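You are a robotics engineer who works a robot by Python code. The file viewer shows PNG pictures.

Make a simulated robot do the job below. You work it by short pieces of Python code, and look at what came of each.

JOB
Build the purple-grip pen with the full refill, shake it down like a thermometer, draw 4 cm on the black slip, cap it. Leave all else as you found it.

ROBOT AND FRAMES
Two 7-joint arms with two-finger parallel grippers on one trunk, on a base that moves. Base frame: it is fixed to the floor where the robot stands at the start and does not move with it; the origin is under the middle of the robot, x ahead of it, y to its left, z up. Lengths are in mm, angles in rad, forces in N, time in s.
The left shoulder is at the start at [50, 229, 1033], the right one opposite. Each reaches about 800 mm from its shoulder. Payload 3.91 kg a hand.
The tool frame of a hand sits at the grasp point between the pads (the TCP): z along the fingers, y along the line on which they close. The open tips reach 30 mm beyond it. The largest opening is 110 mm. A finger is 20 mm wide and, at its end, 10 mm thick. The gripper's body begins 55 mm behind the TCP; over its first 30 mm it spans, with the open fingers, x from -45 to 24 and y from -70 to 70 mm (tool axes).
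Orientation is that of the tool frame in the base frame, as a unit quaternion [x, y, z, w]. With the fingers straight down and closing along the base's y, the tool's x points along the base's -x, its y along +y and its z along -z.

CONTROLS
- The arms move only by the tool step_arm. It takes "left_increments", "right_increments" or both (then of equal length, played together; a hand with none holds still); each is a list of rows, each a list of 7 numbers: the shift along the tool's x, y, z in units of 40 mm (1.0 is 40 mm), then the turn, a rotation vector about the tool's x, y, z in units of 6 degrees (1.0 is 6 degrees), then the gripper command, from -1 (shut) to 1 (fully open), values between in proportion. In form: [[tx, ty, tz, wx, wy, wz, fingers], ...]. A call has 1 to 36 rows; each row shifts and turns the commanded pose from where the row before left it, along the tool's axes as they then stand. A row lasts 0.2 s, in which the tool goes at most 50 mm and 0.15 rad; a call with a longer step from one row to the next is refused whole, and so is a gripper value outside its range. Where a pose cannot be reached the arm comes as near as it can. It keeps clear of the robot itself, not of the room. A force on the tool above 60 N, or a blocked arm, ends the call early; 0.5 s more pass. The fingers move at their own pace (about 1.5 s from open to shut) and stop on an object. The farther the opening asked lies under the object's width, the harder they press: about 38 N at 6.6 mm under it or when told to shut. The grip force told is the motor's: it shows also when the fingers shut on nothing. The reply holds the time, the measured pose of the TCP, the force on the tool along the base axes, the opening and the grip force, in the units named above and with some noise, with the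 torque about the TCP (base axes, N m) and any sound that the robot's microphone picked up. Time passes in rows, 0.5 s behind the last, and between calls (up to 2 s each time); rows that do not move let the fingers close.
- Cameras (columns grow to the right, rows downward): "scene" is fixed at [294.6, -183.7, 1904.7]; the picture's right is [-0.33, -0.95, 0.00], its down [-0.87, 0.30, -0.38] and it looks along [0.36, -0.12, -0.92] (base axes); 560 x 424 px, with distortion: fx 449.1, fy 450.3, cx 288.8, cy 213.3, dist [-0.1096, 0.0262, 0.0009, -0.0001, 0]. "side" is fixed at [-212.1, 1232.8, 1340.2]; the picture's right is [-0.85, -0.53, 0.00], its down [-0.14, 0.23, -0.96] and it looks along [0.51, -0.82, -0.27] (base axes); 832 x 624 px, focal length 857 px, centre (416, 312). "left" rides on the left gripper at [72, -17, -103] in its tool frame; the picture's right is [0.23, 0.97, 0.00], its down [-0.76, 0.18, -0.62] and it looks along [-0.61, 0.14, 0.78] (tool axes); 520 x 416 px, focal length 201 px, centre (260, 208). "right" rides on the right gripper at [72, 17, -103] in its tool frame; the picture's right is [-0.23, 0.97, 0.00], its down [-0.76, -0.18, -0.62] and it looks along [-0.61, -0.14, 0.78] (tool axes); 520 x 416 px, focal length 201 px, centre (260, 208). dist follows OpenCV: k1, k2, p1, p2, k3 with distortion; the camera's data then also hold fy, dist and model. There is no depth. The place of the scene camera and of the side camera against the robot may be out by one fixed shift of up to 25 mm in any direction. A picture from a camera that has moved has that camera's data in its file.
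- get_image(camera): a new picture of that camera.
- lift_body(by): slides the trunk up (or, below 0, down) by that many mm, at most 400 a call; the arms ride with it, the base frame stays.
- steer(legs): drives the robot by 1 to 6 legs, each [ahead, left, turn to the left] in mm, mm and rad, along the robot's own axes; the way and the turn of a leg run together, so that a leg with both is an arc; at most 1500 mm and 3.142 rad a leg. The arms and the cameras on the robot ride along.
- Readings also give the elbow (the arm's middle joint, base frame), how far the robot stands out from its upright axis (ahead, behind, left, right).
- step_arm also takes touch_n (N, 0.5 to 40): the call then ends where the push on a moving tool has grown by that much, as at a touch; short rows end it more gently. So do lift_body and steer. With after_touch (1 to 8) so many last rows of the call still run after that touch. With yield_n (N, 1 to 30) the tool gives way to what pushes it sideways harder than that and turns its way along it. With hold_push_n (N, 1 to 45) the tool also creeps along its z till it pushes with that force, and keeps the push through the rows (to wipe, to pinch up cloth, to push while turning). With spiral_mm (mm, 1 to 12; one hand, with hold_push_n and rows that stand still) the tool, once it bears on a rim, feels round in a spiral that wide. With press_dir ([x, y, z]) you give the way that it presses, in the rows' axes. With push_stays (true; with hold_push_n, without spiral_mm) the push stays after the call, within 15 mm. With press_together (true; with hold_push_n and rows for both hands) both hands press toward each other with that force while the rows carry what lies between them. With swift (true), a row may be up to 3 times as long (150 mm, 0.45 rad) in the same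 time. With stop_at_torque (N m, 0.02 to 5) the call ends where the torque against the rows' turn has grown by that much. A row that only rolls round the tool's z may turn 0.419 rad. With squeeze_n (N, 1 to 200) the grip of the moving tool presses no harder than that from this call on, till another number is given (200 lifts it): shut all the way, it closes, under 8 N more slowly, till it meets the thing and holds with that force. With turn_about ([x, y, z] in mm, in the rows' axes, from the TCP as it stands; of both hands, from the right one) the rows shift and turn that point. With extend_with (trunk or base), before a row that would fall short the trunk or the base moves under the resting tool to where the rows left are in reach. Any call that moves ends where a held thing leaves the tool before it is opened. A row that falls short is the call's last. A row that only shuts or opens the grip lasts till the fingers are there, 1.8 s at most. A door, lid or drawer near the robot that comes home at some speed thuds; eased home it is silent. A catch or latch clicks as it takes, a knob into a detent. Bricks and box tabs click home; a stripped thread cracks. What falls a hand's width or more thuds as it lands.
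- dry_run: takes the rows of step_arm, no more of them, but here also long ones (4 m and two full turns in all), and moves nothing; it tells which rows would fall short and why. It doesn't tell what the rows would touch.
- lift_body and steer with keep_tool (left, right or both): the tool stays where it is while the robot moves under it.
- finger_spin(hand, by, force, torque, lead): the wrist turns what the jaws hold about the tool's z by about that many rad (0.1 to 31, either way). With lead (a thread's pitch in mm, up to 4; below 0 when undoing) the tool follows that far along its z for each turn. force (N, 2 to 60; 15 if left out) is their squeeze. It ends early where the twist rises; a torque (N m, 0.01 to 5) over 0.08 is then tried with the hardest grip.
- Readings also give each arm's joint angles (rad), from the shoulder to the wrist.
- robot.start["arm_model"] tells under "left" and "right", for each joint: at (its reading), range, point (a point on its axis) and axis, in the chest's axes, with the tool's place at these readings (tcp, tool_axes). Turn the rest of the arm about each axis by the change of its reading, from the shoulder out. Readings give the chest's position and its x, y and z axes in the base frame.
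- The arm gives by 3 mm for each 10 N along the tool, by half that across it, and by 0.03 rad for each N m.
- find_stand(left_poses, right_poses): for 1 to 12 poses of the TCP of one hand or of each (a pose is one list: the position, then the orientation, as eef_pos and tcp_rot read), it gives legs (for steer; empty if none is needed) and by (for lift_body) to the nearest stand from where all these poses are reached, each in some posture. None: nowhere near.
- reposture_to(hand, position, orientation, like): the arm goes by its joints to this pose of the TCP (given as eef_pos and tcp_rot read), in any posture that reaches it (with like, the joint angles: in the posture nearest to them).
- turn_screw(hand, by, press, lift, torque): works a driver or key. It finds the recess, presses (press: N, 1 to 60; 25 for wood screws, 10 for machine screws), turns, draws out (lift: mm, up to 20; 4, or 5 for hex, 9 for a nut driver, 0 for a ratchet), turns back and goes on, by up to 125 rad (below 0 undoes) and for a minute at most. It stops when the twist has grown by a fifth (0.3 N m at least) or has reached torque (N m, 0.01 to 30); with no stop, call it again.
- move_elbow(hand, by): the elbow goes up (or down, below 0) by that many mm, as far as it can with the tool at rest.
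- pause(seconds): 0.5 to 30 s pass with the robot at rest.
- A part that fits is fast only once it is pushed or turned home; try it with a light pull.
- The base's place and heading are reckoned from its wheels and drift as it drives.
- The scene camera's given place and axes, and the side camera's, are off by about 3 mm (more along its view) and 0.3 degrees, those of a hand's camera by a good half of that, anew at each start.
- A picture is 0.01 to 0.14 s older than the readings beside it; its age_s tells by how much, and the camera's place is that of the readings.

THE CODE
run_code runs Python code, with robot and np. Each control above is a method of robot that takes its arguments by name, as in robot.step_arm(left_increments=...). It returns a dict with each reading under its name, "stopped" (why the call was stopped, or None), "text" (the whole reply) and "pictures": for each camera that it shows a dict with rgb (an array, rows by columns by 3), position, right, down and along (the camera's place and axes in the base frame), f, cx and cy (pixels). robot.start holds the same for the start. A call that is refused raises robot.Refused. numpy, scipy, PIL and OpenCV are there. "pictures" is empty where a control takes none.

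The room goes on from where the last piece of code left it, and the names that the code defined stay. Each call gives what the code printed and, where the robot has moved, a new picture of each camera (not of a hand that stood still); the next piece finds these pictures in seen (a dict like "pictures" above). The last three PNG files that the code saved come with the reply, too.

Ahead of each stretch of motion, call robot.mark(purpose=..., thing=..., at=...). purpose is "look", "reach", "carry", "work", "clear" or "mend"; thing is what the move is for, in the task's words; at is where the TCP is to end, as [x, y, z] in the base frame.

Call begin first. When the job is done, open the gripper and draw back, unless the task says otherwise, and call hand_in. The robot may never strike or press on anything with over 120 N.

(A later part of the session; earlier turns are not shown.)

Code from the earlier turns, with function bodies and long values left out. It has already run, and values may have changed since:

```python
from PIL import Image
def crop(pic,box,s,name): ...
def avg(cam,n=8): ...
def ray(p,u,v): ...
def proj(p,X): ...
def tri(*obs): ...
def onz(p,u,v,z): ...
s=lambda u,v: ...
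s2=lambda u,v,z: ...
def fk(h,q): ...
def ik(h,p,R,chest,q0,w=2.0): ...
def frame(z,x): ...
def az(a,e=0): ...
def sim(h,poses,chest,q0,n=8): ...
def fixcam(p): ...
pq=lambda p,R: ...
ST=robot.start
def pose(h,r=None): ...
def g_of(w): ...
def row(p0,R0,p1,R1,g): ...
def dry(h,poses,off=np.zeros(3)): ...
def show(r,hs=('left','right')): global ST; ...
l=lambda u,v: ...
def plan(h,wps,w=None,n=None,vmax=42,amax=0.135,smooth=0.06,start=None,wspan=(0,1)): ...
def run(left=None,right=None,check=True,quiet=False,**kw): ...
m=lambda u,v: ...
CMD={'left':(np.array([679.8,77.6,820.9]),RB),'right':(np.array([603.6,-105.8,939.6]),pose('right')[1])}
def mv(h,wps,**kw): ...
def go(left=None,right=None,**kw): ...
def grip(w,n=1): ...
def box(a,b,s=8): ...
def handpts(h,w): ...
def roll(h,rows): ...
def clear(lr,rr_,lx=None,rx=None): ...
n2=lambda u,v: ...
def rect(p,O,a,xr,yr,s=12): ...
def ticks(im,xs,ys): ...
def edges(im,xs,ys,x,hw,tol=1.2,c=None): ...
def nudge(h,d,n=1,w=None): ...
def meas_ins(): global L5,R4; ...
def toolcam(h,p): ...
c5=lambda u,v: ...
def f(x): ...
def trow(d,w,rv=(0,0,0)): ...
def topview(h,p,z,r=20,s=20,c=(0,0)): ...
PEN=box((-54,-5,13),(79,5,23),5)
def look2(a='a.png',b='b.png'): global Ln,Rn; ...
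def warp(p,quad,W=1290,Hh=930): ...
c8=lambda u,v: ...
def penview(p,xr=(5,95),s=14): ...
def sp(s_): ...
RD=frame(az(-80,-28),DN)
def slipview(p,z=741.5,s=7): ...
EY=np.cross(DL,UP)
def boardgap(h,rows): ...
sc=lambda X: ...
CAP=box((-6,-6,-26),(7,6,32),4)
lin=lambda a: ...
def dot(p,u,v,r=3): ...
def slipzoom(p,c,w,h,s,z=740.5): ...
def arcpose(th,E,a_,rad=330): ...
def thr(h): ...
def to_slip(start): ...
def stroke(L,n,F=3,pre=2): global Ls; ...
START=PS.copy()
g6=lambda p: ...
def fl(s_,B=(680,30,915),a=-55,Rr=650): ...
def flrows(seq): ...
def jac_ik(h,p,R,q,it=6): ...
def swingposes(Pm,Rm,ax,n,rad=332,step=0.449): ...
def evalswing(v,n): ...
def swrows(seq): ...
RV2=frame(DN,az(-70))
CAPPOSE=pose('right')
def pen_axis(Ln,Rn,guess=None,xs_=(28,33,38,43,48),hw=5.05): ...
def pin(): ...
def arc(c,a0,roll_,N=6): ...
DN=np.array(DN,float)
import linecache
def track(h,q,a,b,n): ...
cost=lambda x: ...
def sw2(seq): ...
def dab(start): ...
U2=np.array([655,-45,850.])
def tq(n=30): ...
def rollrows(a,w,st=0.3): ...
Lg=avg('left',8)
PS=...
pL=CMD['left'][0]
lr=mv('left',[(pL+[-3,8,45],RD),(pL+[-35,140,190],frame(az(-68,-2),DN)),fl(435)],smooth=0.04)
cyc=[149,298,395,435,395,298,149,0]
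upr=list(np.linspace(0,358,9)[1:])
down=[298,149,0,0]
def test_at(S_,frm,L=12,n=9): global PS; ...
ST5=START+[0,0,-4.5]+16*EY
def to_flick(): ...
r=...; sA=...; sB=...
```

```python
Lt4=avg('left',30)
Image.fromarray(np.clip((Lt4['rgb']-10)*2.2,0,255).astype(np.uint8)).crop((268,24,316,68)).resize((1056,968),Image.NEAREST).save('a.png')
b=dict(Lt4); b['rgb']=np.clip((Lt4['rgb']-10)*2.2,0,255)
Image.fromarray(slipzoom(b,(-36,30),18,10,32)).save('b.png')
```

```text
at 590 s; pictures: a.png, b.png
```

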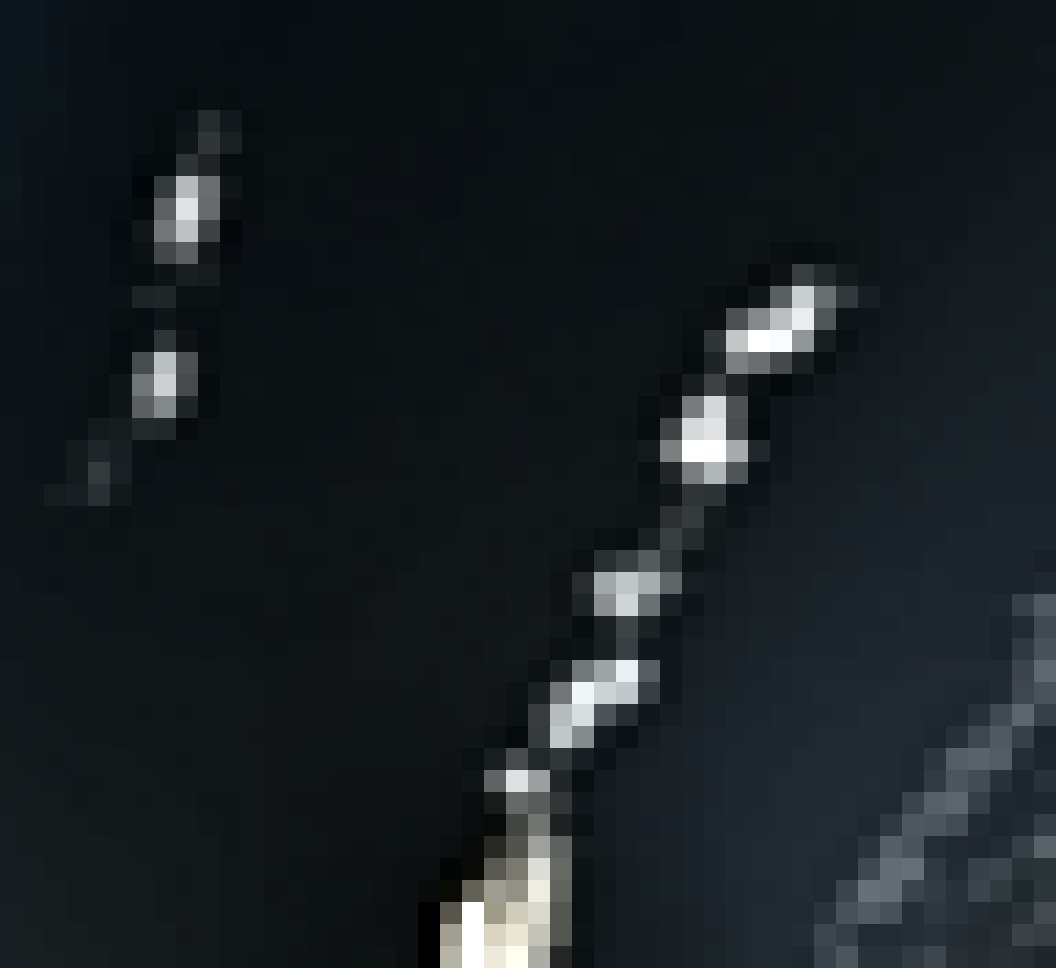

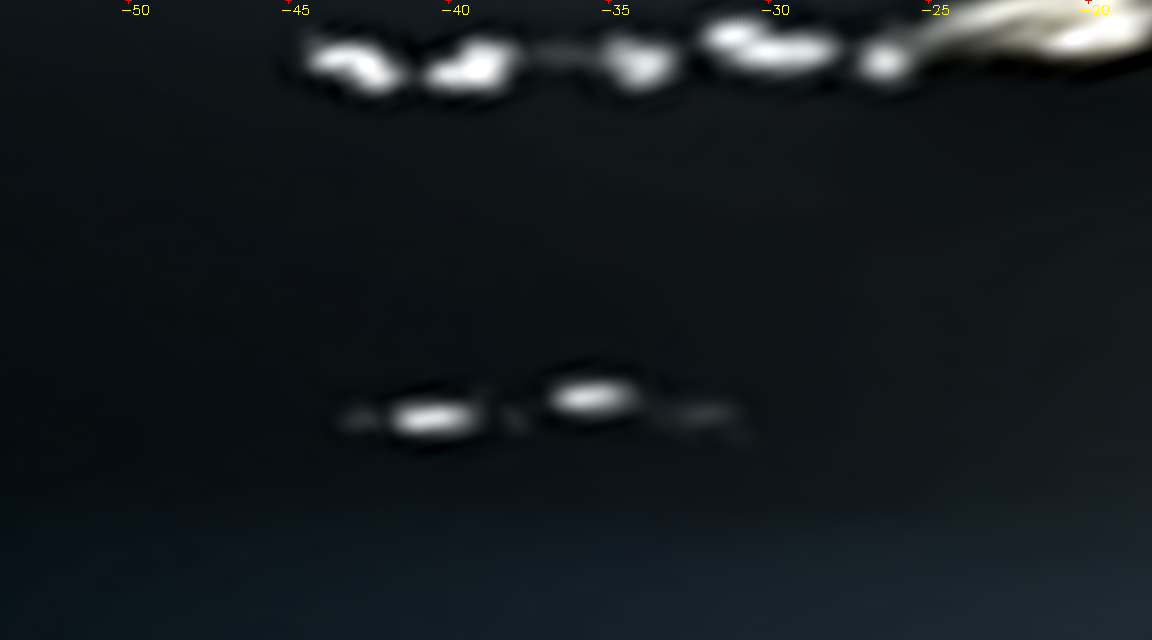

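```python
stroke(24,17,pre=0)
b=dict(Ls); b['rgb']=np.clip((Ls['rgb']-10)*2.2,0,255)
Image.fromarray(slipzoom(b,(-23,20),26,10,22)).save('a.png')
```

```text
t 594.1 stopped None
  left [687.0, -214.6, 813.3] [0.549, 0.657, -0.332, 0.396] F [0.6, 1.2, 3.5] T [0.11, -0.01, 0.01] w 10.1 gf 37.7 q [1.333, -0.161, -1.937, 1.066, 2.353, -0.138, -0.883]
  right [703.3, -267.4, 770.7] [0.701, -0.605, -0.284, -0.249] F [-0.2, 0.4, 16.2] T [0.22, 0.07, 0.03] w 0.0 gf 28.5 q [1.012, 0.944, -1.285, 1.1, -0.979, 1.358, 1.353]
  * right_still pressing with 15
  * left joints allow a turn about the tool's z of [2.443, -4.189]
[  5.1 -22.5   0.4]
at 594 s; pictures: scene, left, side, b.png, a.png
```

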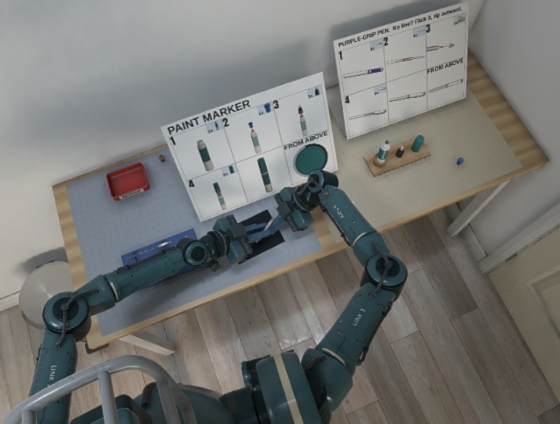

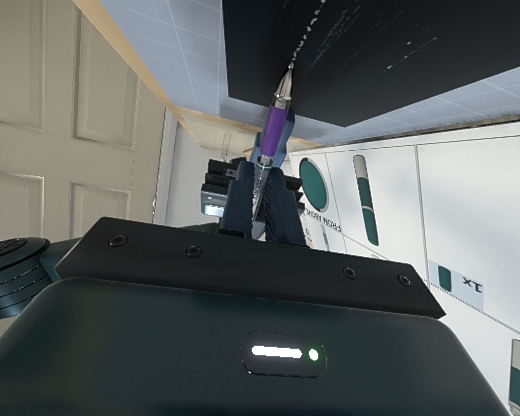

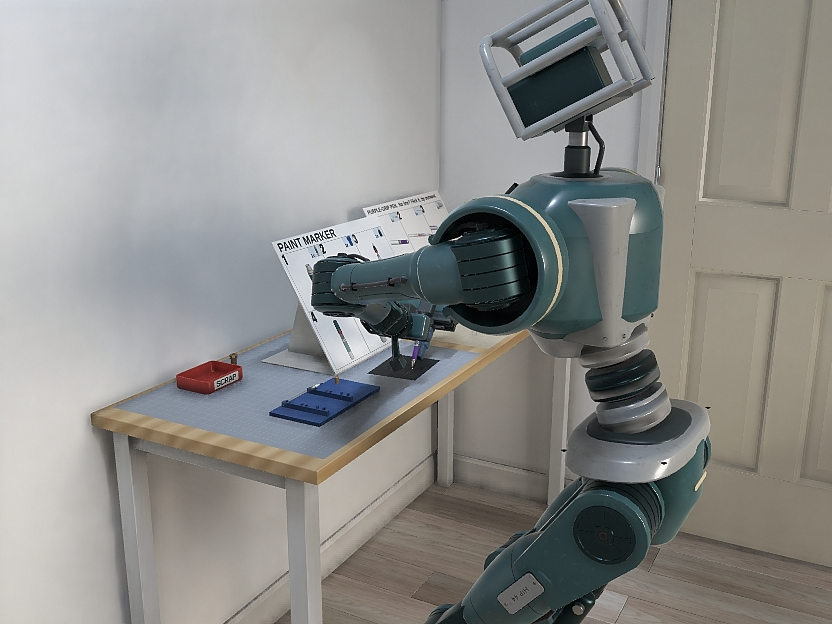

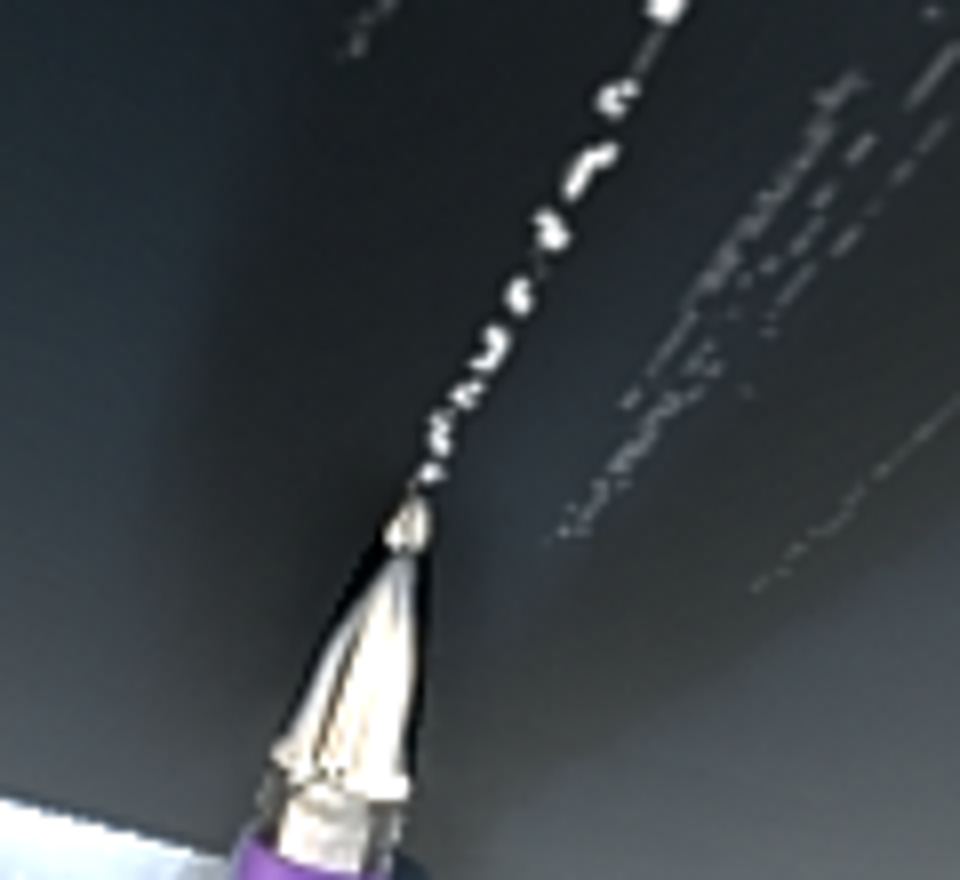

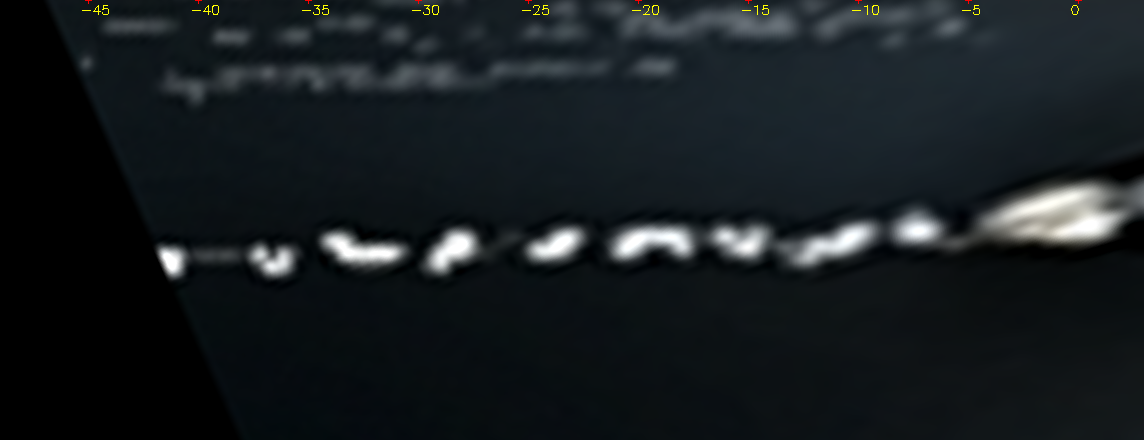

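```python
PE6=pose('left')[0].copy(); PS6=PS.copy(); Lt5=Ls
if to_flick():
  robot.mark(purpose='work',thing='pen, shaking it down like a thermometer',at=fl(0)[0].tolist())
  for sq in (sB,sA,sB,sA,sB,sA,sB):
    t0=ST['time_s']; rows=flrows(sq)
    r=run(left=rows,swift=True,check=False,quiet=True); print('dur',ST['time_s']-t0,len(rows)*0.2+0.5, r['stopped'])
    if r['stopped']: break
  if not r['stopped']:
    CMD['left']=fl(0); CMD['right']=pose('right')
    lr=mv('left',[(PS6+[-5,15,60],RD),(PS6+[0,0,14],RD)],smooth=0.05,n=10)
    robot.mark(purpose='carry',thing='pen to the black slip',at=PS6.tolist())
    r=go(lr)
    Lq=avg('left',10); b=dict(Lq); b['rgb']=np.clip(Lq['rgb']*2,0,255); crop(b,(240,0,360,110),8,'b.png')
    Image.fromarray(np.vstack([penview(Lg),penview(Lq)])).save('a.png')
```

```text
t 598.7 stopped None
  left [600.2, 140.6, 1320.3] [0.204, 0.389, -0.416, 0.796] F [0.0, 0.1, 0.3] T [0.02, -0.03, -0.03] w 10.1 gf 37.4 q [1.859, 1.091, -1.438, 2.351, 2.452, 0.571, -0.653]
  * right_still pressing with 15
  * left joints allow a turn about the tool's z of [2.967, -4.189]
   err left [ 0.62 -4.25  2.05] [ 0.42  0.21 -0.22]
t 606.4 stopped None
  left [680.6, 15.7, 924.6] [0.329, 0.628, -0.326, 0.626] F [-0.7, 0.0, -1.8] T [0.04, -0.05, 0.0] w 10.1 gf 38.2 q [1.382, 0.634, -1.944, 1.995, 2.204, 0.602, -0.899]
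  * right_still pressing with 15
  * left joints allow a turn about the tool's z of [2.443, -4.887]
dur 7.699999999999932 7.7 None
t 614.1 stopped None
  left [593.9, 139.4, 1321.0] [0.204, 0.389, -0.412, 0.798] F [0.6, 0.1, -0.1] T [-0.01, 0.02, -0.02] w 10.1 gf 38.4 q [1.883, 1.093, -1.456, 2.37, 2.475, 0.59, -0.67]
  * right_still pressing with 15
  * left joints allow a turn about the tool's z of [2.967, -4.189]
dur 7.7000000000000455 7.7 None
t 621.8 stopped None
  left [675.2, 27.4, 914.4] [0.325, 0.629, -0.326, 0.626] F [0.5, -0.2, -0.4] T [0.02, 0.01, 0.03] w 10.1 gf 38.1 q [1.354, 0.67, -1.951, 2.002, 2.133, 0.602, -0.859]
  * right_still pressing with 15
  * left joints allow a turn about the tool's z of [2.443, -4.887]
dur 7.699999999999932 7.7 None
t 629.5 stopped None
  left [598.6, 137.2, 1318.3] [0.201, 0.389, -0.414, 0.798] F [0.0, 0.6, -0.1] T [0.0, 0.0, 0.02] w 10.1 gf 38.1 q [1.881, 1.077, -1.468, 2.36, 2.461, 0.604, -0.663]
  * right_still pressing with 15
  * left joints allow a turn about the tool's z of [2.967, -4.189]
dur 7.7000000000000455 7.7 None
t 637.2 stopped None
  left [674.2, 23.2, 908.7] [0.326, 0.628, -0.327, 0.626] F [0.1, -0.5, -0.2] T [-0.01, -0.01, 0.0] w 10.1 gf 38.1 q [1.353, 0.646, -1.967, 1.986, 2.129, 0.621, -0.853]
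  * right_still pressing with 15
  * left joints allow a turn about the tool's z of [2.443, -4.887]
dur 7.7000000000000455 7.7 None
t 645.1 stopped None
  left [603.7, 141.2, 1321.9] [0.204, 0.387, -0.416, 0.797] F [1.0, 0.6, -0.5] T [0.01, -0.06, -0.02] w 10.1 gf 38.2 q [1.874, 1.089, -1.459, 2.335, 2.414, 0.569, -0.614]
  * right_still pressing with 15
  * left joints allow a turn about the tool's z of [2.967, -4.189]
dur 7.899999999999977 7.7 None
t 653.4 stopped None
  left [676.6, 24.6, 912.3] [0.329, 0.628, -0.326, 0.625] F [-0.3, 0.0, -0.5] T [0.02, 0.01, 0.02] w 10.1 gf 37.4 q [1.37, 0.648, -1.972, 1.984, 2.133, 0.613, -0.843]
  * right_still pressing with 15
  * left joints allow a turn about the tool's z of [2.443, -4.887]
dur 8.299999999999955 7.7 None
t 655.8 stopped None
  left [680.1, -176.9, 826.9] [0.552, 0.657, -0.331, 0.393] F [-0.2, 1.0, -0.3] T [0.02, 0.01, -0.01] w 10.1 gf 38.0 q [1.438, -0.037, -2.004, 1.274, 2.407, -0.07, -0.867]
  right [703.2, -267.3, 770.8] [0.7, -0.606, -0.282, -0.251] F [1.1, -0.3, 14.2] T [0.21, 0.02, -0.04] w 0.0 gf 28.4 q [1.009, 0.948, -1.279, 1.107, -0.983, 1.354, 1.358]
  * right_still pressing with 15
  * left joints allow a turn about the tool's z of [2.618, -4.189]
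   err left [-0.1 -3.4 -0.6] [ 0.16  0.09 -0.11]
at 656 s; pictures: scene, left, side, b.png, a.png
```

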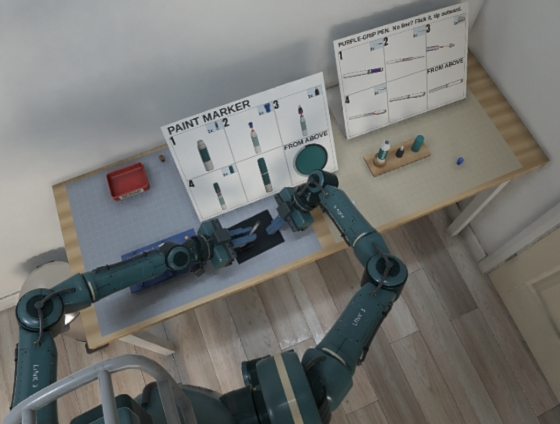

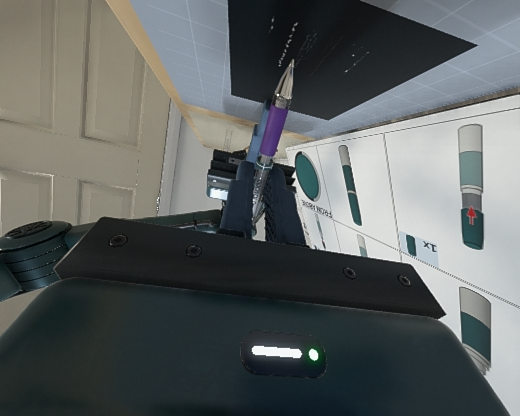

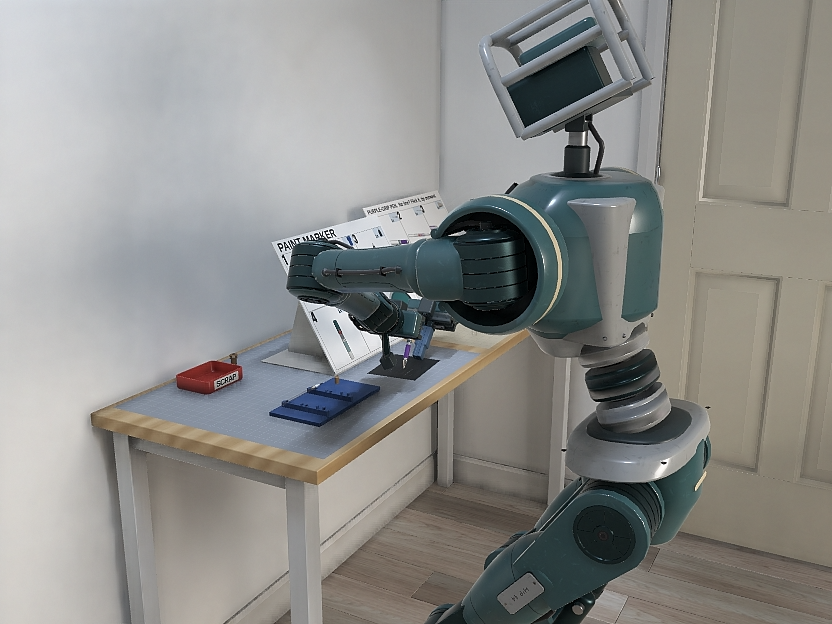

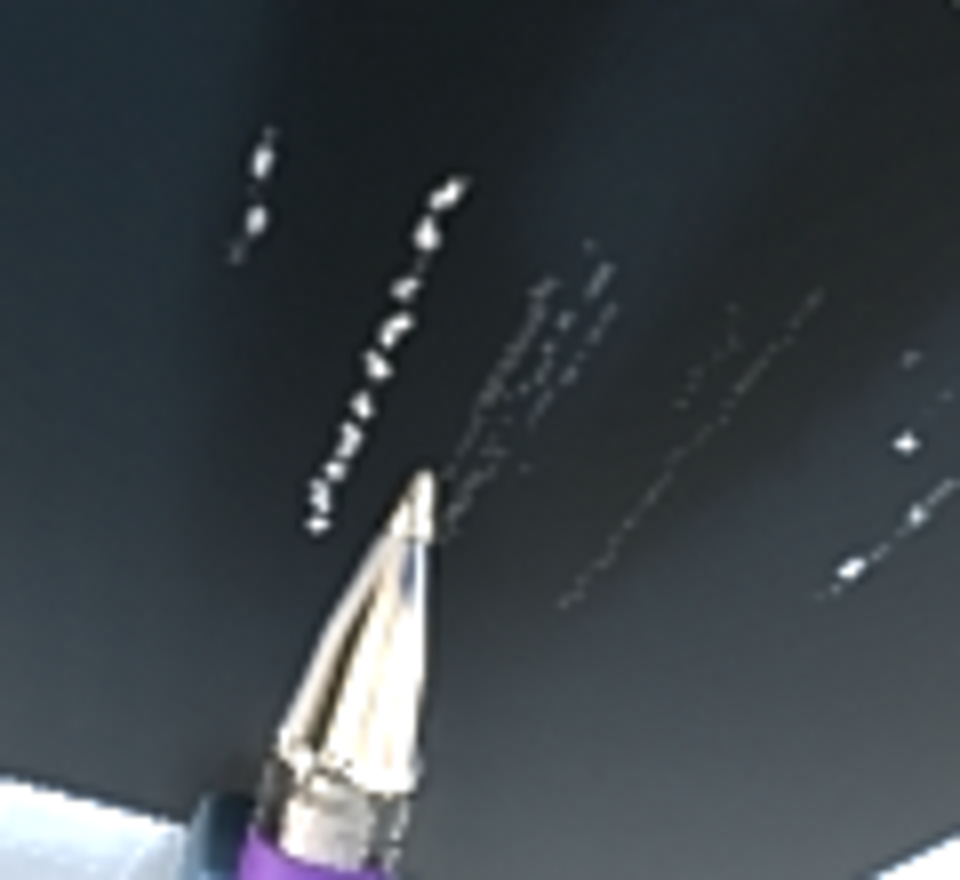

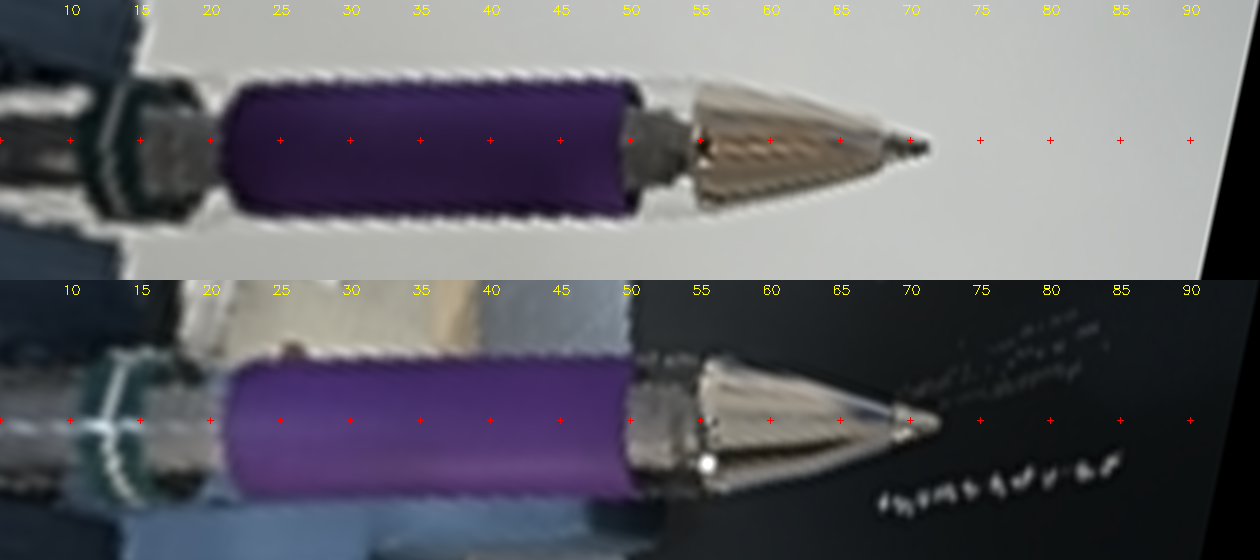

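```python
ST7=PS6+5*EY+[0,0,-0.5]
if dab(ST7):
    PS=pose('left')[0].copy(); stroke(43,32,F=3.5,pre=2)
    b=dict(Ls); b['rgb']=np.clip((Ls['rgb']-10)*2.0,0,255)
    Image.fromarray(slipzoom(b,(-23,25),26,12,22)).save('a.png')
```

```text
t 658.8 stopped stopped in row 13 (left hand): the force on the tool changed by as much as was asked; the commanded pose now lies on the row's line, as far along as the tool got
  left [676.7, -174.3, 813.0] [0.552, 0.657, -0.331, 0.393] F [-0.1, -0.4, 0.5] T [0.02, -0.03, 0.03] w 10.1 gf 38.0 q [1.4, -0.033, -2.004, 1.269, 2.379, -0.058, -0.876]
  * right_still pressing with 15
  * left joints allow a turn about the tool's z of [2.618, -4.189]
  * stopped in row 13 (left hand) the force on the tool changed by as much as was asked; the commanded pose now lies on the row's line, as far along as the tool got
t 666.0 stopped None
  left [682.7, -215.5, 812.6] [0.552, 0.658, -0.33, 0.393] F [-0.3, 0.7, 3.5] T [0.11, 0.04, -0.02] w 10.1 gf 38.5 q [1.344, -0.164, -1.953, 1.072, 2.351, -0.134, -0.867]
  right [703.1, -267.3, 770.8] [0.7, -0.606, -0.283, -0.252] F [-0.6, -0.3, 15.3] T [0.2, 0.03, -0.05] w 0.0 gf 28.5 q [1.007, 0.946, -1.278, 1.105, -0.983, 1.353, 1.354]
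  * right_still pressing with 15
  * left joints allow a turn about the tool's z of [2.443, -4.189]
[  6.  -41.2  -0.4]
at 666 s; pictures: scene, left, side, b.png, a.png
```

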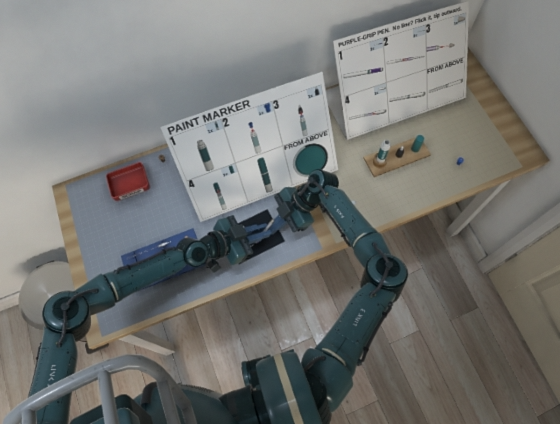

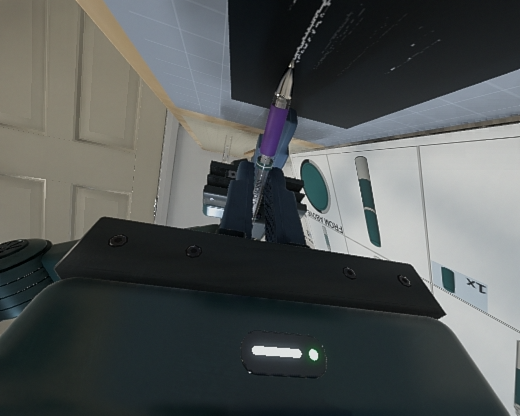

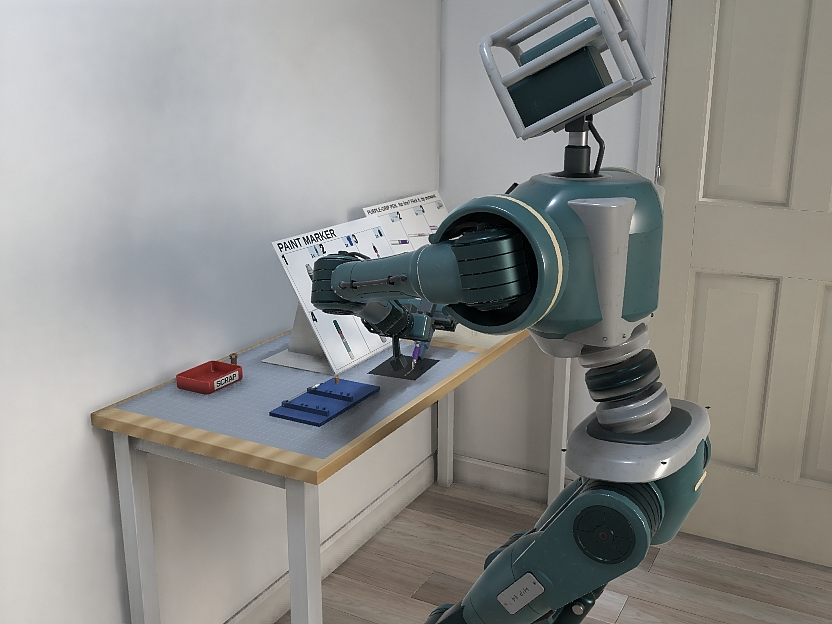

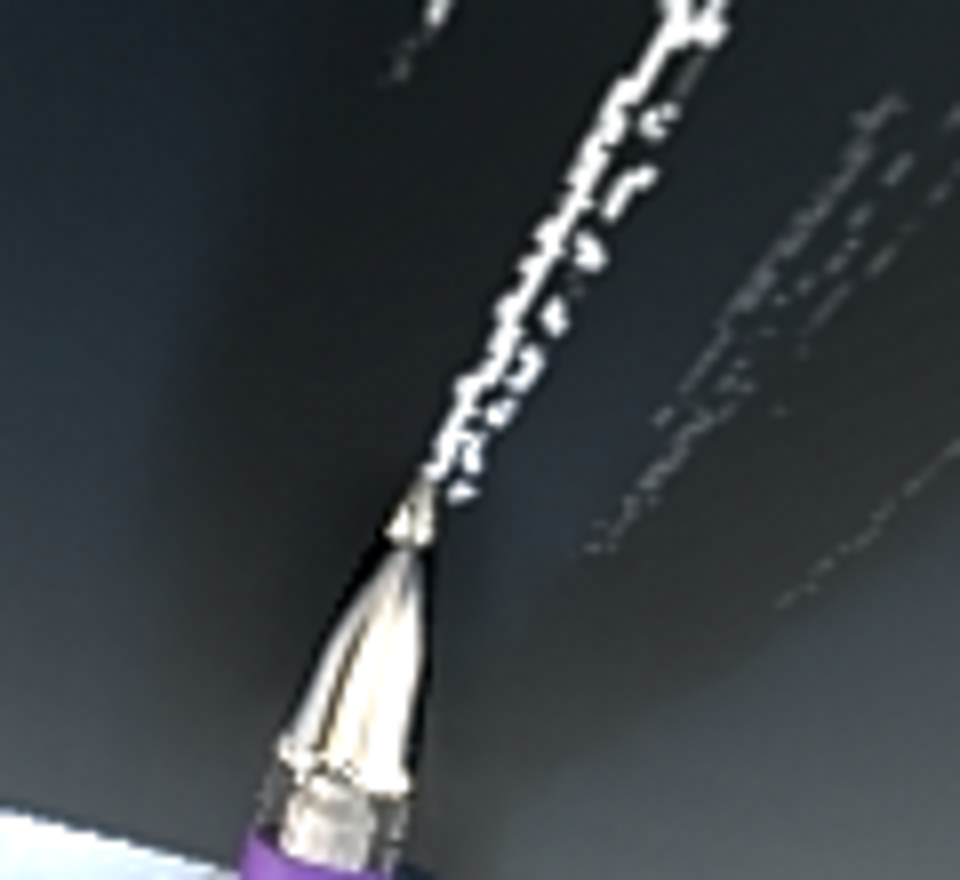

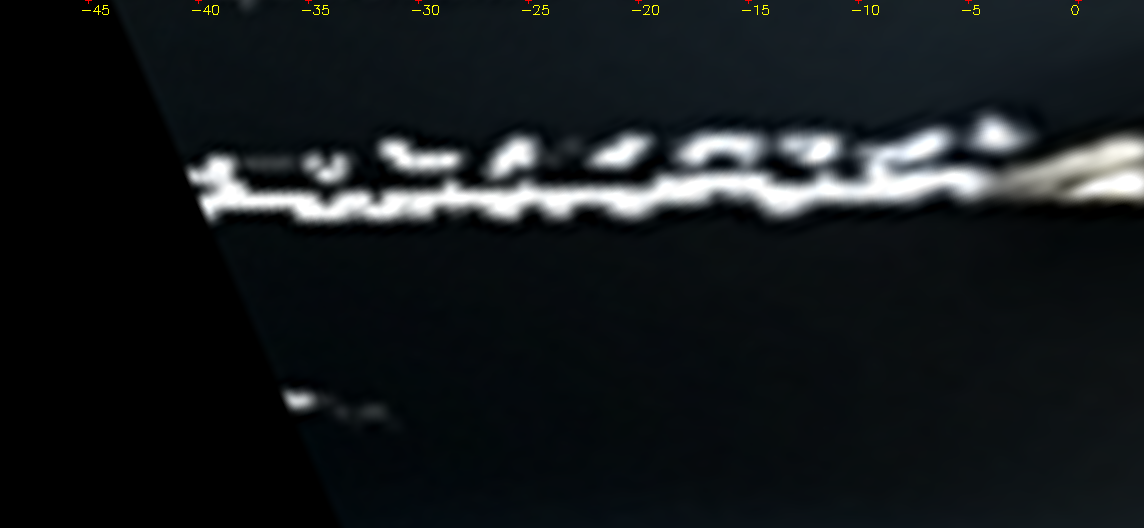

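```python
stroke(2.2,2,F=3.5,pre=0)
CMD['left']=pose('left'); pL=CMD['left'][0]; print('travel',np.linalg.norm((pL-PS)[:2]))
robot.mark(purpose='carry',thing='pen, upright for the cap',at=U2.tolist())
r=go(mv('left',[(pL+[0,0,15],RD),(pL+[-2,35,32],RD)],n=4,smooth=0.02),quiet=True)
Lq=avg('left',10); b=dict(Lq); b['rgb']=np.clip((Lq['rgb']-10)*1.8,0,255)
Image.fromarray(slipzoom(b,(-23,25),28,12,20)).save('a.png')
print(CAPPOSE, RV2, CAP.min(0), CAP.max(0))
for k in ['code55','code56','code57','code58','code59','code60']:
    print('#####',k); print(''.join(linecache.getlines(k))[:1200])
```

```text
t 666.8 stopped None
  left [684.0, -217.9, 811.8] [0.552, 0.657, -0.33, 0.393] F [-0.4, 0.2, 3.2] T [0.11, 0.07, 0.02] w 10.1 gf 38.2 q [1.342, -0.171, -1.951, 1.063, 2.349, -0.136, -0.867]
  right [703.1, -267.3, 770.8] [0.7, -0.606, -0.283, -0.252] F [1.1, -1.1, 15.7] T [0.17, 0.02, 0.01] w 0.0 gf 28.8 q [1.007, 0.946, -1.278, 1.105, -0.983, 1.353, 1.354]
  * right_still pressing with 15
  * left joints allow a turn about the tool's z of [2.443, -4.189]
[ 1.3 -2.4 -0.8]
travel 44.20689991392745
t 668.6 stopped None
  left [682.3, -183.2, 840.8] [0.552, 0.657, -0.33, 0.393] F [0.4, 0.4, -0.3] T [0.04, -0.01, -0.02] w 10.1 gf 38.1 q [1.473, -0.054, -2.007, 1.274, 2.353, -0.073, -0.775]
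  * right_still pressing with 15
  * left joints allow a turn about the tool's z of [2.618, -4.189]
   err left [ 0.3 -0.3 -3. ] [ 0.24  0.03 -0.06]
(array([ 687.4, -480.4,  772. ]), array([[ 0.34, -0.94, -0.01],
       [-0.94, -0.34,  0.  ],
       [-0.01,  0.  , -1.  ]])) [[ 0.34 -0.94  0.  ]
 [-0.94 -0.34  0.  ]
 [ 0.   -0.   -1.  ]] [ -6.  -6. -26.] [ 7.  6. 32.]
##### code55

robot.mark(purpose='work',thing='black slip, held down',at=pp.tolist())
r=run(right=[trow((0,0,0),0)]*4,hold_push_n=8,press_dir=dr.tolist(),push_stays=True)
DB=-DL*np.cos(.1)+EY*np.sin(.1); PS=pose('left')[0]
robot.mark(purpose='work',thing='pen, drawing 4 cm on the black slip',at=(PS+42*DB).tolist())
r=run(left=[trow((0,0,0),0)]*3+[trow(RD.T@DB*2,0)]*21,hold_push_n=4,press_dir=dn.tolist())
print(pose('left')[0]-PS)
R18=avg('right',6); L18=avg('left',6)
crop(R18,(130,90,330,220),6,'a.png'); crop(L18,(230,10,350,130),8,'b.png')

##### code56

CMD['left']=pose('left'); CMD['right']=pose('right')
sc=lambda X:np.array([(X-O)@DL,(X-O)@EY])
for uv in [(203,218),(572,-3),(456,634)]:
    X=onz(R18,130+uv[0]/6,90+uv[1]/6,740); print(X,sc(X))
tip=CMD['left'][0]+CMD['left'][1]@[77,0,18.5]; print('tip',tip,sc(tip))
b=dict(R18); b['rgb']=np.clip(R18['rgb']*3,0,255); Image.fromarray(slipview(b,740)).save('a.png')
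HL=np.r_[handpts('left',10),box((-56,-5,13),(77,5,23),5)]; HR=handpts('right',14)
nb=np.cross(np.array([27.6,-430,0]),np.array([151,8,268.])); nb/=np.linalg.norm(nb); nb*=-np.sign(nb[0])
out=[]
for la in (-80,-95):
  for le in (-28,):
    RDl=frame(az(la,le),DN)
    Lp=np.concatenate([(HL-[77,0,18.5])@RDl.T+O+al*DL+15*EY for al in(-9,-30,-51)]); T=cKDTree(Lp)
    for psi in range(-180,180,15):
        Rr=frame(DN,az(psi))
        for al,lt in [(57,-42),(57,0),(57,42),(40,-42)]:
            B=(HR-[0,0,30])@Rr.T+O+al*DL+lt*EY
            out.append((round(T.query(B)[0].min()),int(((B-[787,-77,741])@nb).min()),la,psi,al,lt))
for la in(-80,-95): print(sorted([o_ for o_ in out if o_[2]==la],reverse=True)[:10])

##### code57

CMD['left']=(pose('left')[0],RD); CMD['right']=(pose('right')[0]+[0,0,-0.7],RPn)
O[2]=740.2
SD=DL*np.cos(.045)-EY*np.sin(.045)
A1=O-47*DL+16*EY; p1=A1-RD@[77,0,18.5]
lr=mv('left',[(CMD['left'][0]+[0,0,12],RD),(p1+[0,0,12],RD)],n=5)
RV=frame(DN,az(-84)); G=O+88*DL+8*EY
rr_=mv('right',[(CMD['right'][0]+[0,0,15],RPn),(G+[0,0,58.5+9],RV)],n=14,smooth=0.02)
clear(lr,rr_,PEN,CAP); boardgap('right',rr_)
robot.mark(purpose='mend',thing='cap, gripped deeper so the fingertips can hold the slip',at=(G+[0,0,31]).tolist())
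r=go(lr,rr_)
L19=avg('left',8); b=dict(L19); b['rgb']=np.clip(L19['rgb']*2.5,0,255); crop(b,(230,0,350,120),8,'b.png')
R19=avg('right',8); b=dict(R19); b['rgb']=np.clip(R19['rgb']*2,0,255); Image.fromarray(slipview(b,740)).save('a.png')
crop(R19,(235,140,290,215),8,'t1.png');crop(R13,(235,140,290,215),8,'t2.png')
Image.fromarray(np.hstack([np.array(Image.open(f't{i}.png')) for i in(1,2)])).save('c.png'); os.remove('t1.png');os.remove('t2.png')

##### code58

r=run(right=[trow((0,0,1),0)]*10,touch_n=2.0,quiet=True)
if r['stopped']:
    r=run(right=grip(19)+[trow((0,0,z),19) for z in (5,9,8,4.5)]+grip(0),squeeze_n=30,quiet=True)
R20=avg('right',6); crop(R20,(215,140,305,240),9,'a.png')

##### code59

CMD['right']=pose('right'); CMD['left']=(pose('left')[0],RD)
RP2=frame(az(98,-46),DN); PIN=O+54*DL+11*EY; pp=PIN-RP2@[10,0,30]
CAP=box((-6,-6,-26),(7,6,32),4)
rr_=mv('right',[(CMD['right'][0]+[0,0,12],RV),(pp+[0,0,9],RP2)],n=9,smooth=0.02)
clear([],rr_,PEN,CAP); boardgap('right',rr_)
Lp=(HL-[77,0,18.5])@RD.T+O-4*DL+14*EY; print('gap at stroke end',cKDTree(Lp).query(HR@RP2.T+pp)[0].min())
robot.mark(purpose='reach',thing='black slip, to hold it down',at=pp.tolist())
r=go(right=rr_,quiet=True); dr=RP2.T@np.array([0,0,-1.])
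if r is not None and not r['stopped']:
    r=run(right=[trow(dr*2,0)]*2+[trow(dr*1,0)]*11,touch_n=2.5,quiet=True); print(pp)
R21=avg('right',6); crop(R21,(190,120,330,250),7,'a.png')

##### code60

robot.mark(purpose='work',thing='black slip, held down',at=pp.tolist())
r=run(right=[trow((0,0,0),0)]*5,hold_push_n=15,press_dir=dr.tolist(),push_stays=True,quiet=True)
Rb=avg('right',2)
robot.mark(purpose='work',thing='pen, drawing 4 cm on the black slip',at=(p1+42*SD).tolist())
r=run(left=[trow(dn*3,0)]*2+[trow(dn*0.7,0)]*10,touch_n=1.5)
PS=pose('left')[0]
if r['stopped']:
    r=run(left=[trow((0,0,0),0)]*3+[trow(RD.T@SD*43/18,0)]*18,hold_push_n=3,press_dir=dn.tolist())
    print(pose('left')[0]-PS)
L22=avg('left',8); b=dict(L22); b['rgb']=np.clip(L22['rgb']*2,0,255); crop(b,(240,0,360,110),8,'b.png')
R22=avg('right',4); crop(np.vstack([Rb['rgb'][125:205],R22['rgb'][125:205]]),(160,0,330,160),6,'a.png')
at 669 s; pictures: scene, left, side, b.png, a.png
```

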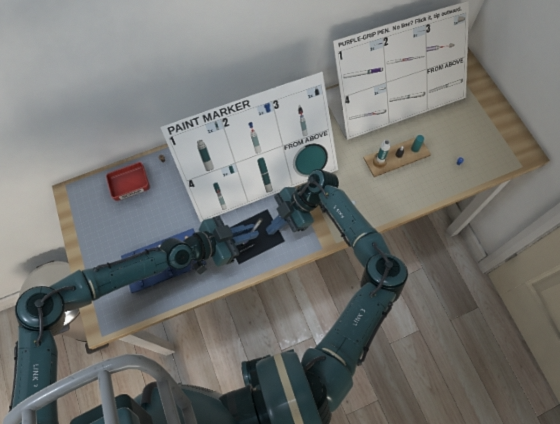

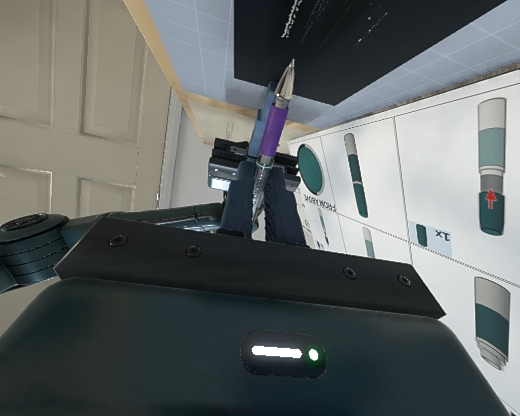

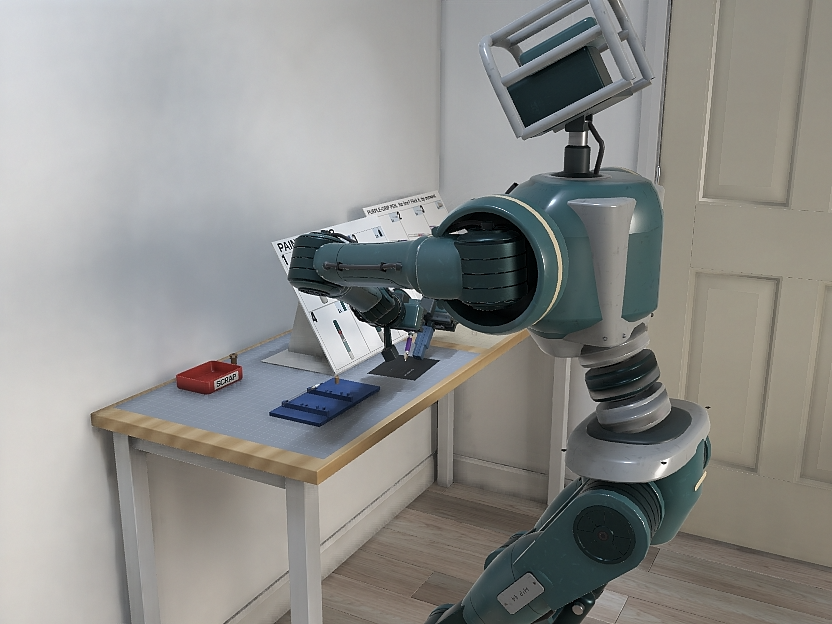

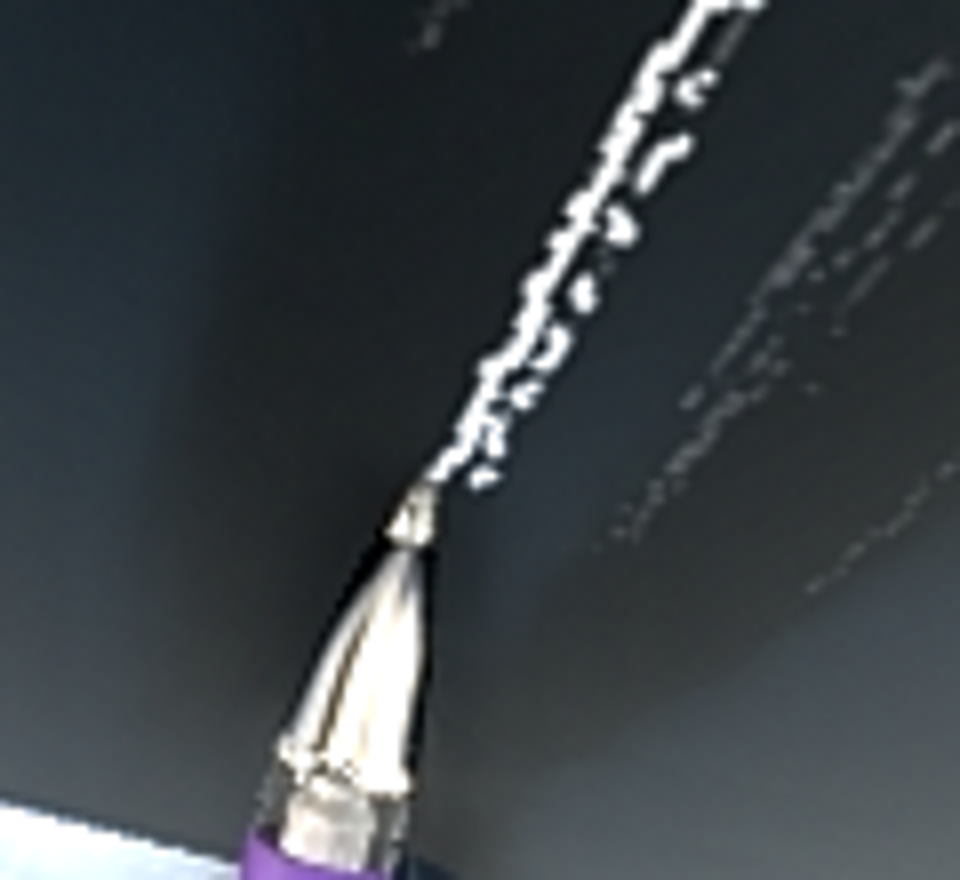

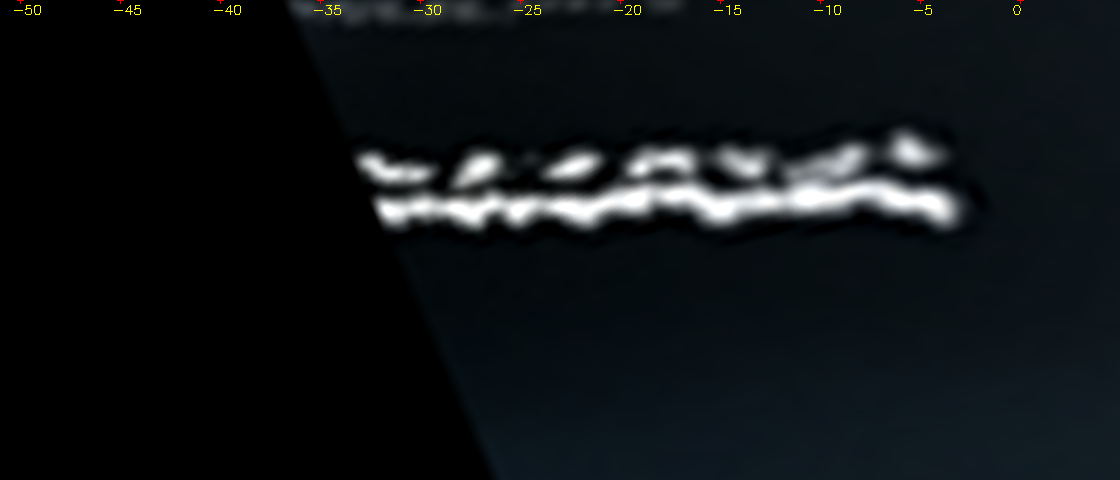

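```python
r=go(nudge('left',[-6,40,4],2),quiet=True)
Lq=avg('left',12); b=dict(Lq); b['rgb']=np.clip((Lq['rgb']-10)*1.6,0,255)
Image.fromarray(slipzoom(b,(-23,25),28,12,20)).save('a.png')
S5=avg('scene',10); crop(S5,(215,200,300,270),12,'b.png')
```

```text
t 669.5 stopped None
  left [675.1, -143.0, 845.2] [0.552, 0.657, -0.33, 0.393] F [-0.4, -0.9, 0.3] T [-0.02, 0.0, -0.03] w 10.1 gf 38.2 q [1.515, 0.068, -2.035, 1.435, 2.325, -0.03, -0.757]
  * right_still pressing with 15
  * left joints allow a turn about the tool's z of [2.793, -4.189]
   err left [-0.9 -0.1 -2.6] [ 0.24  0.03 -0.06]
at 669 s; pictures: scene, left, side, a.png, b.png
```

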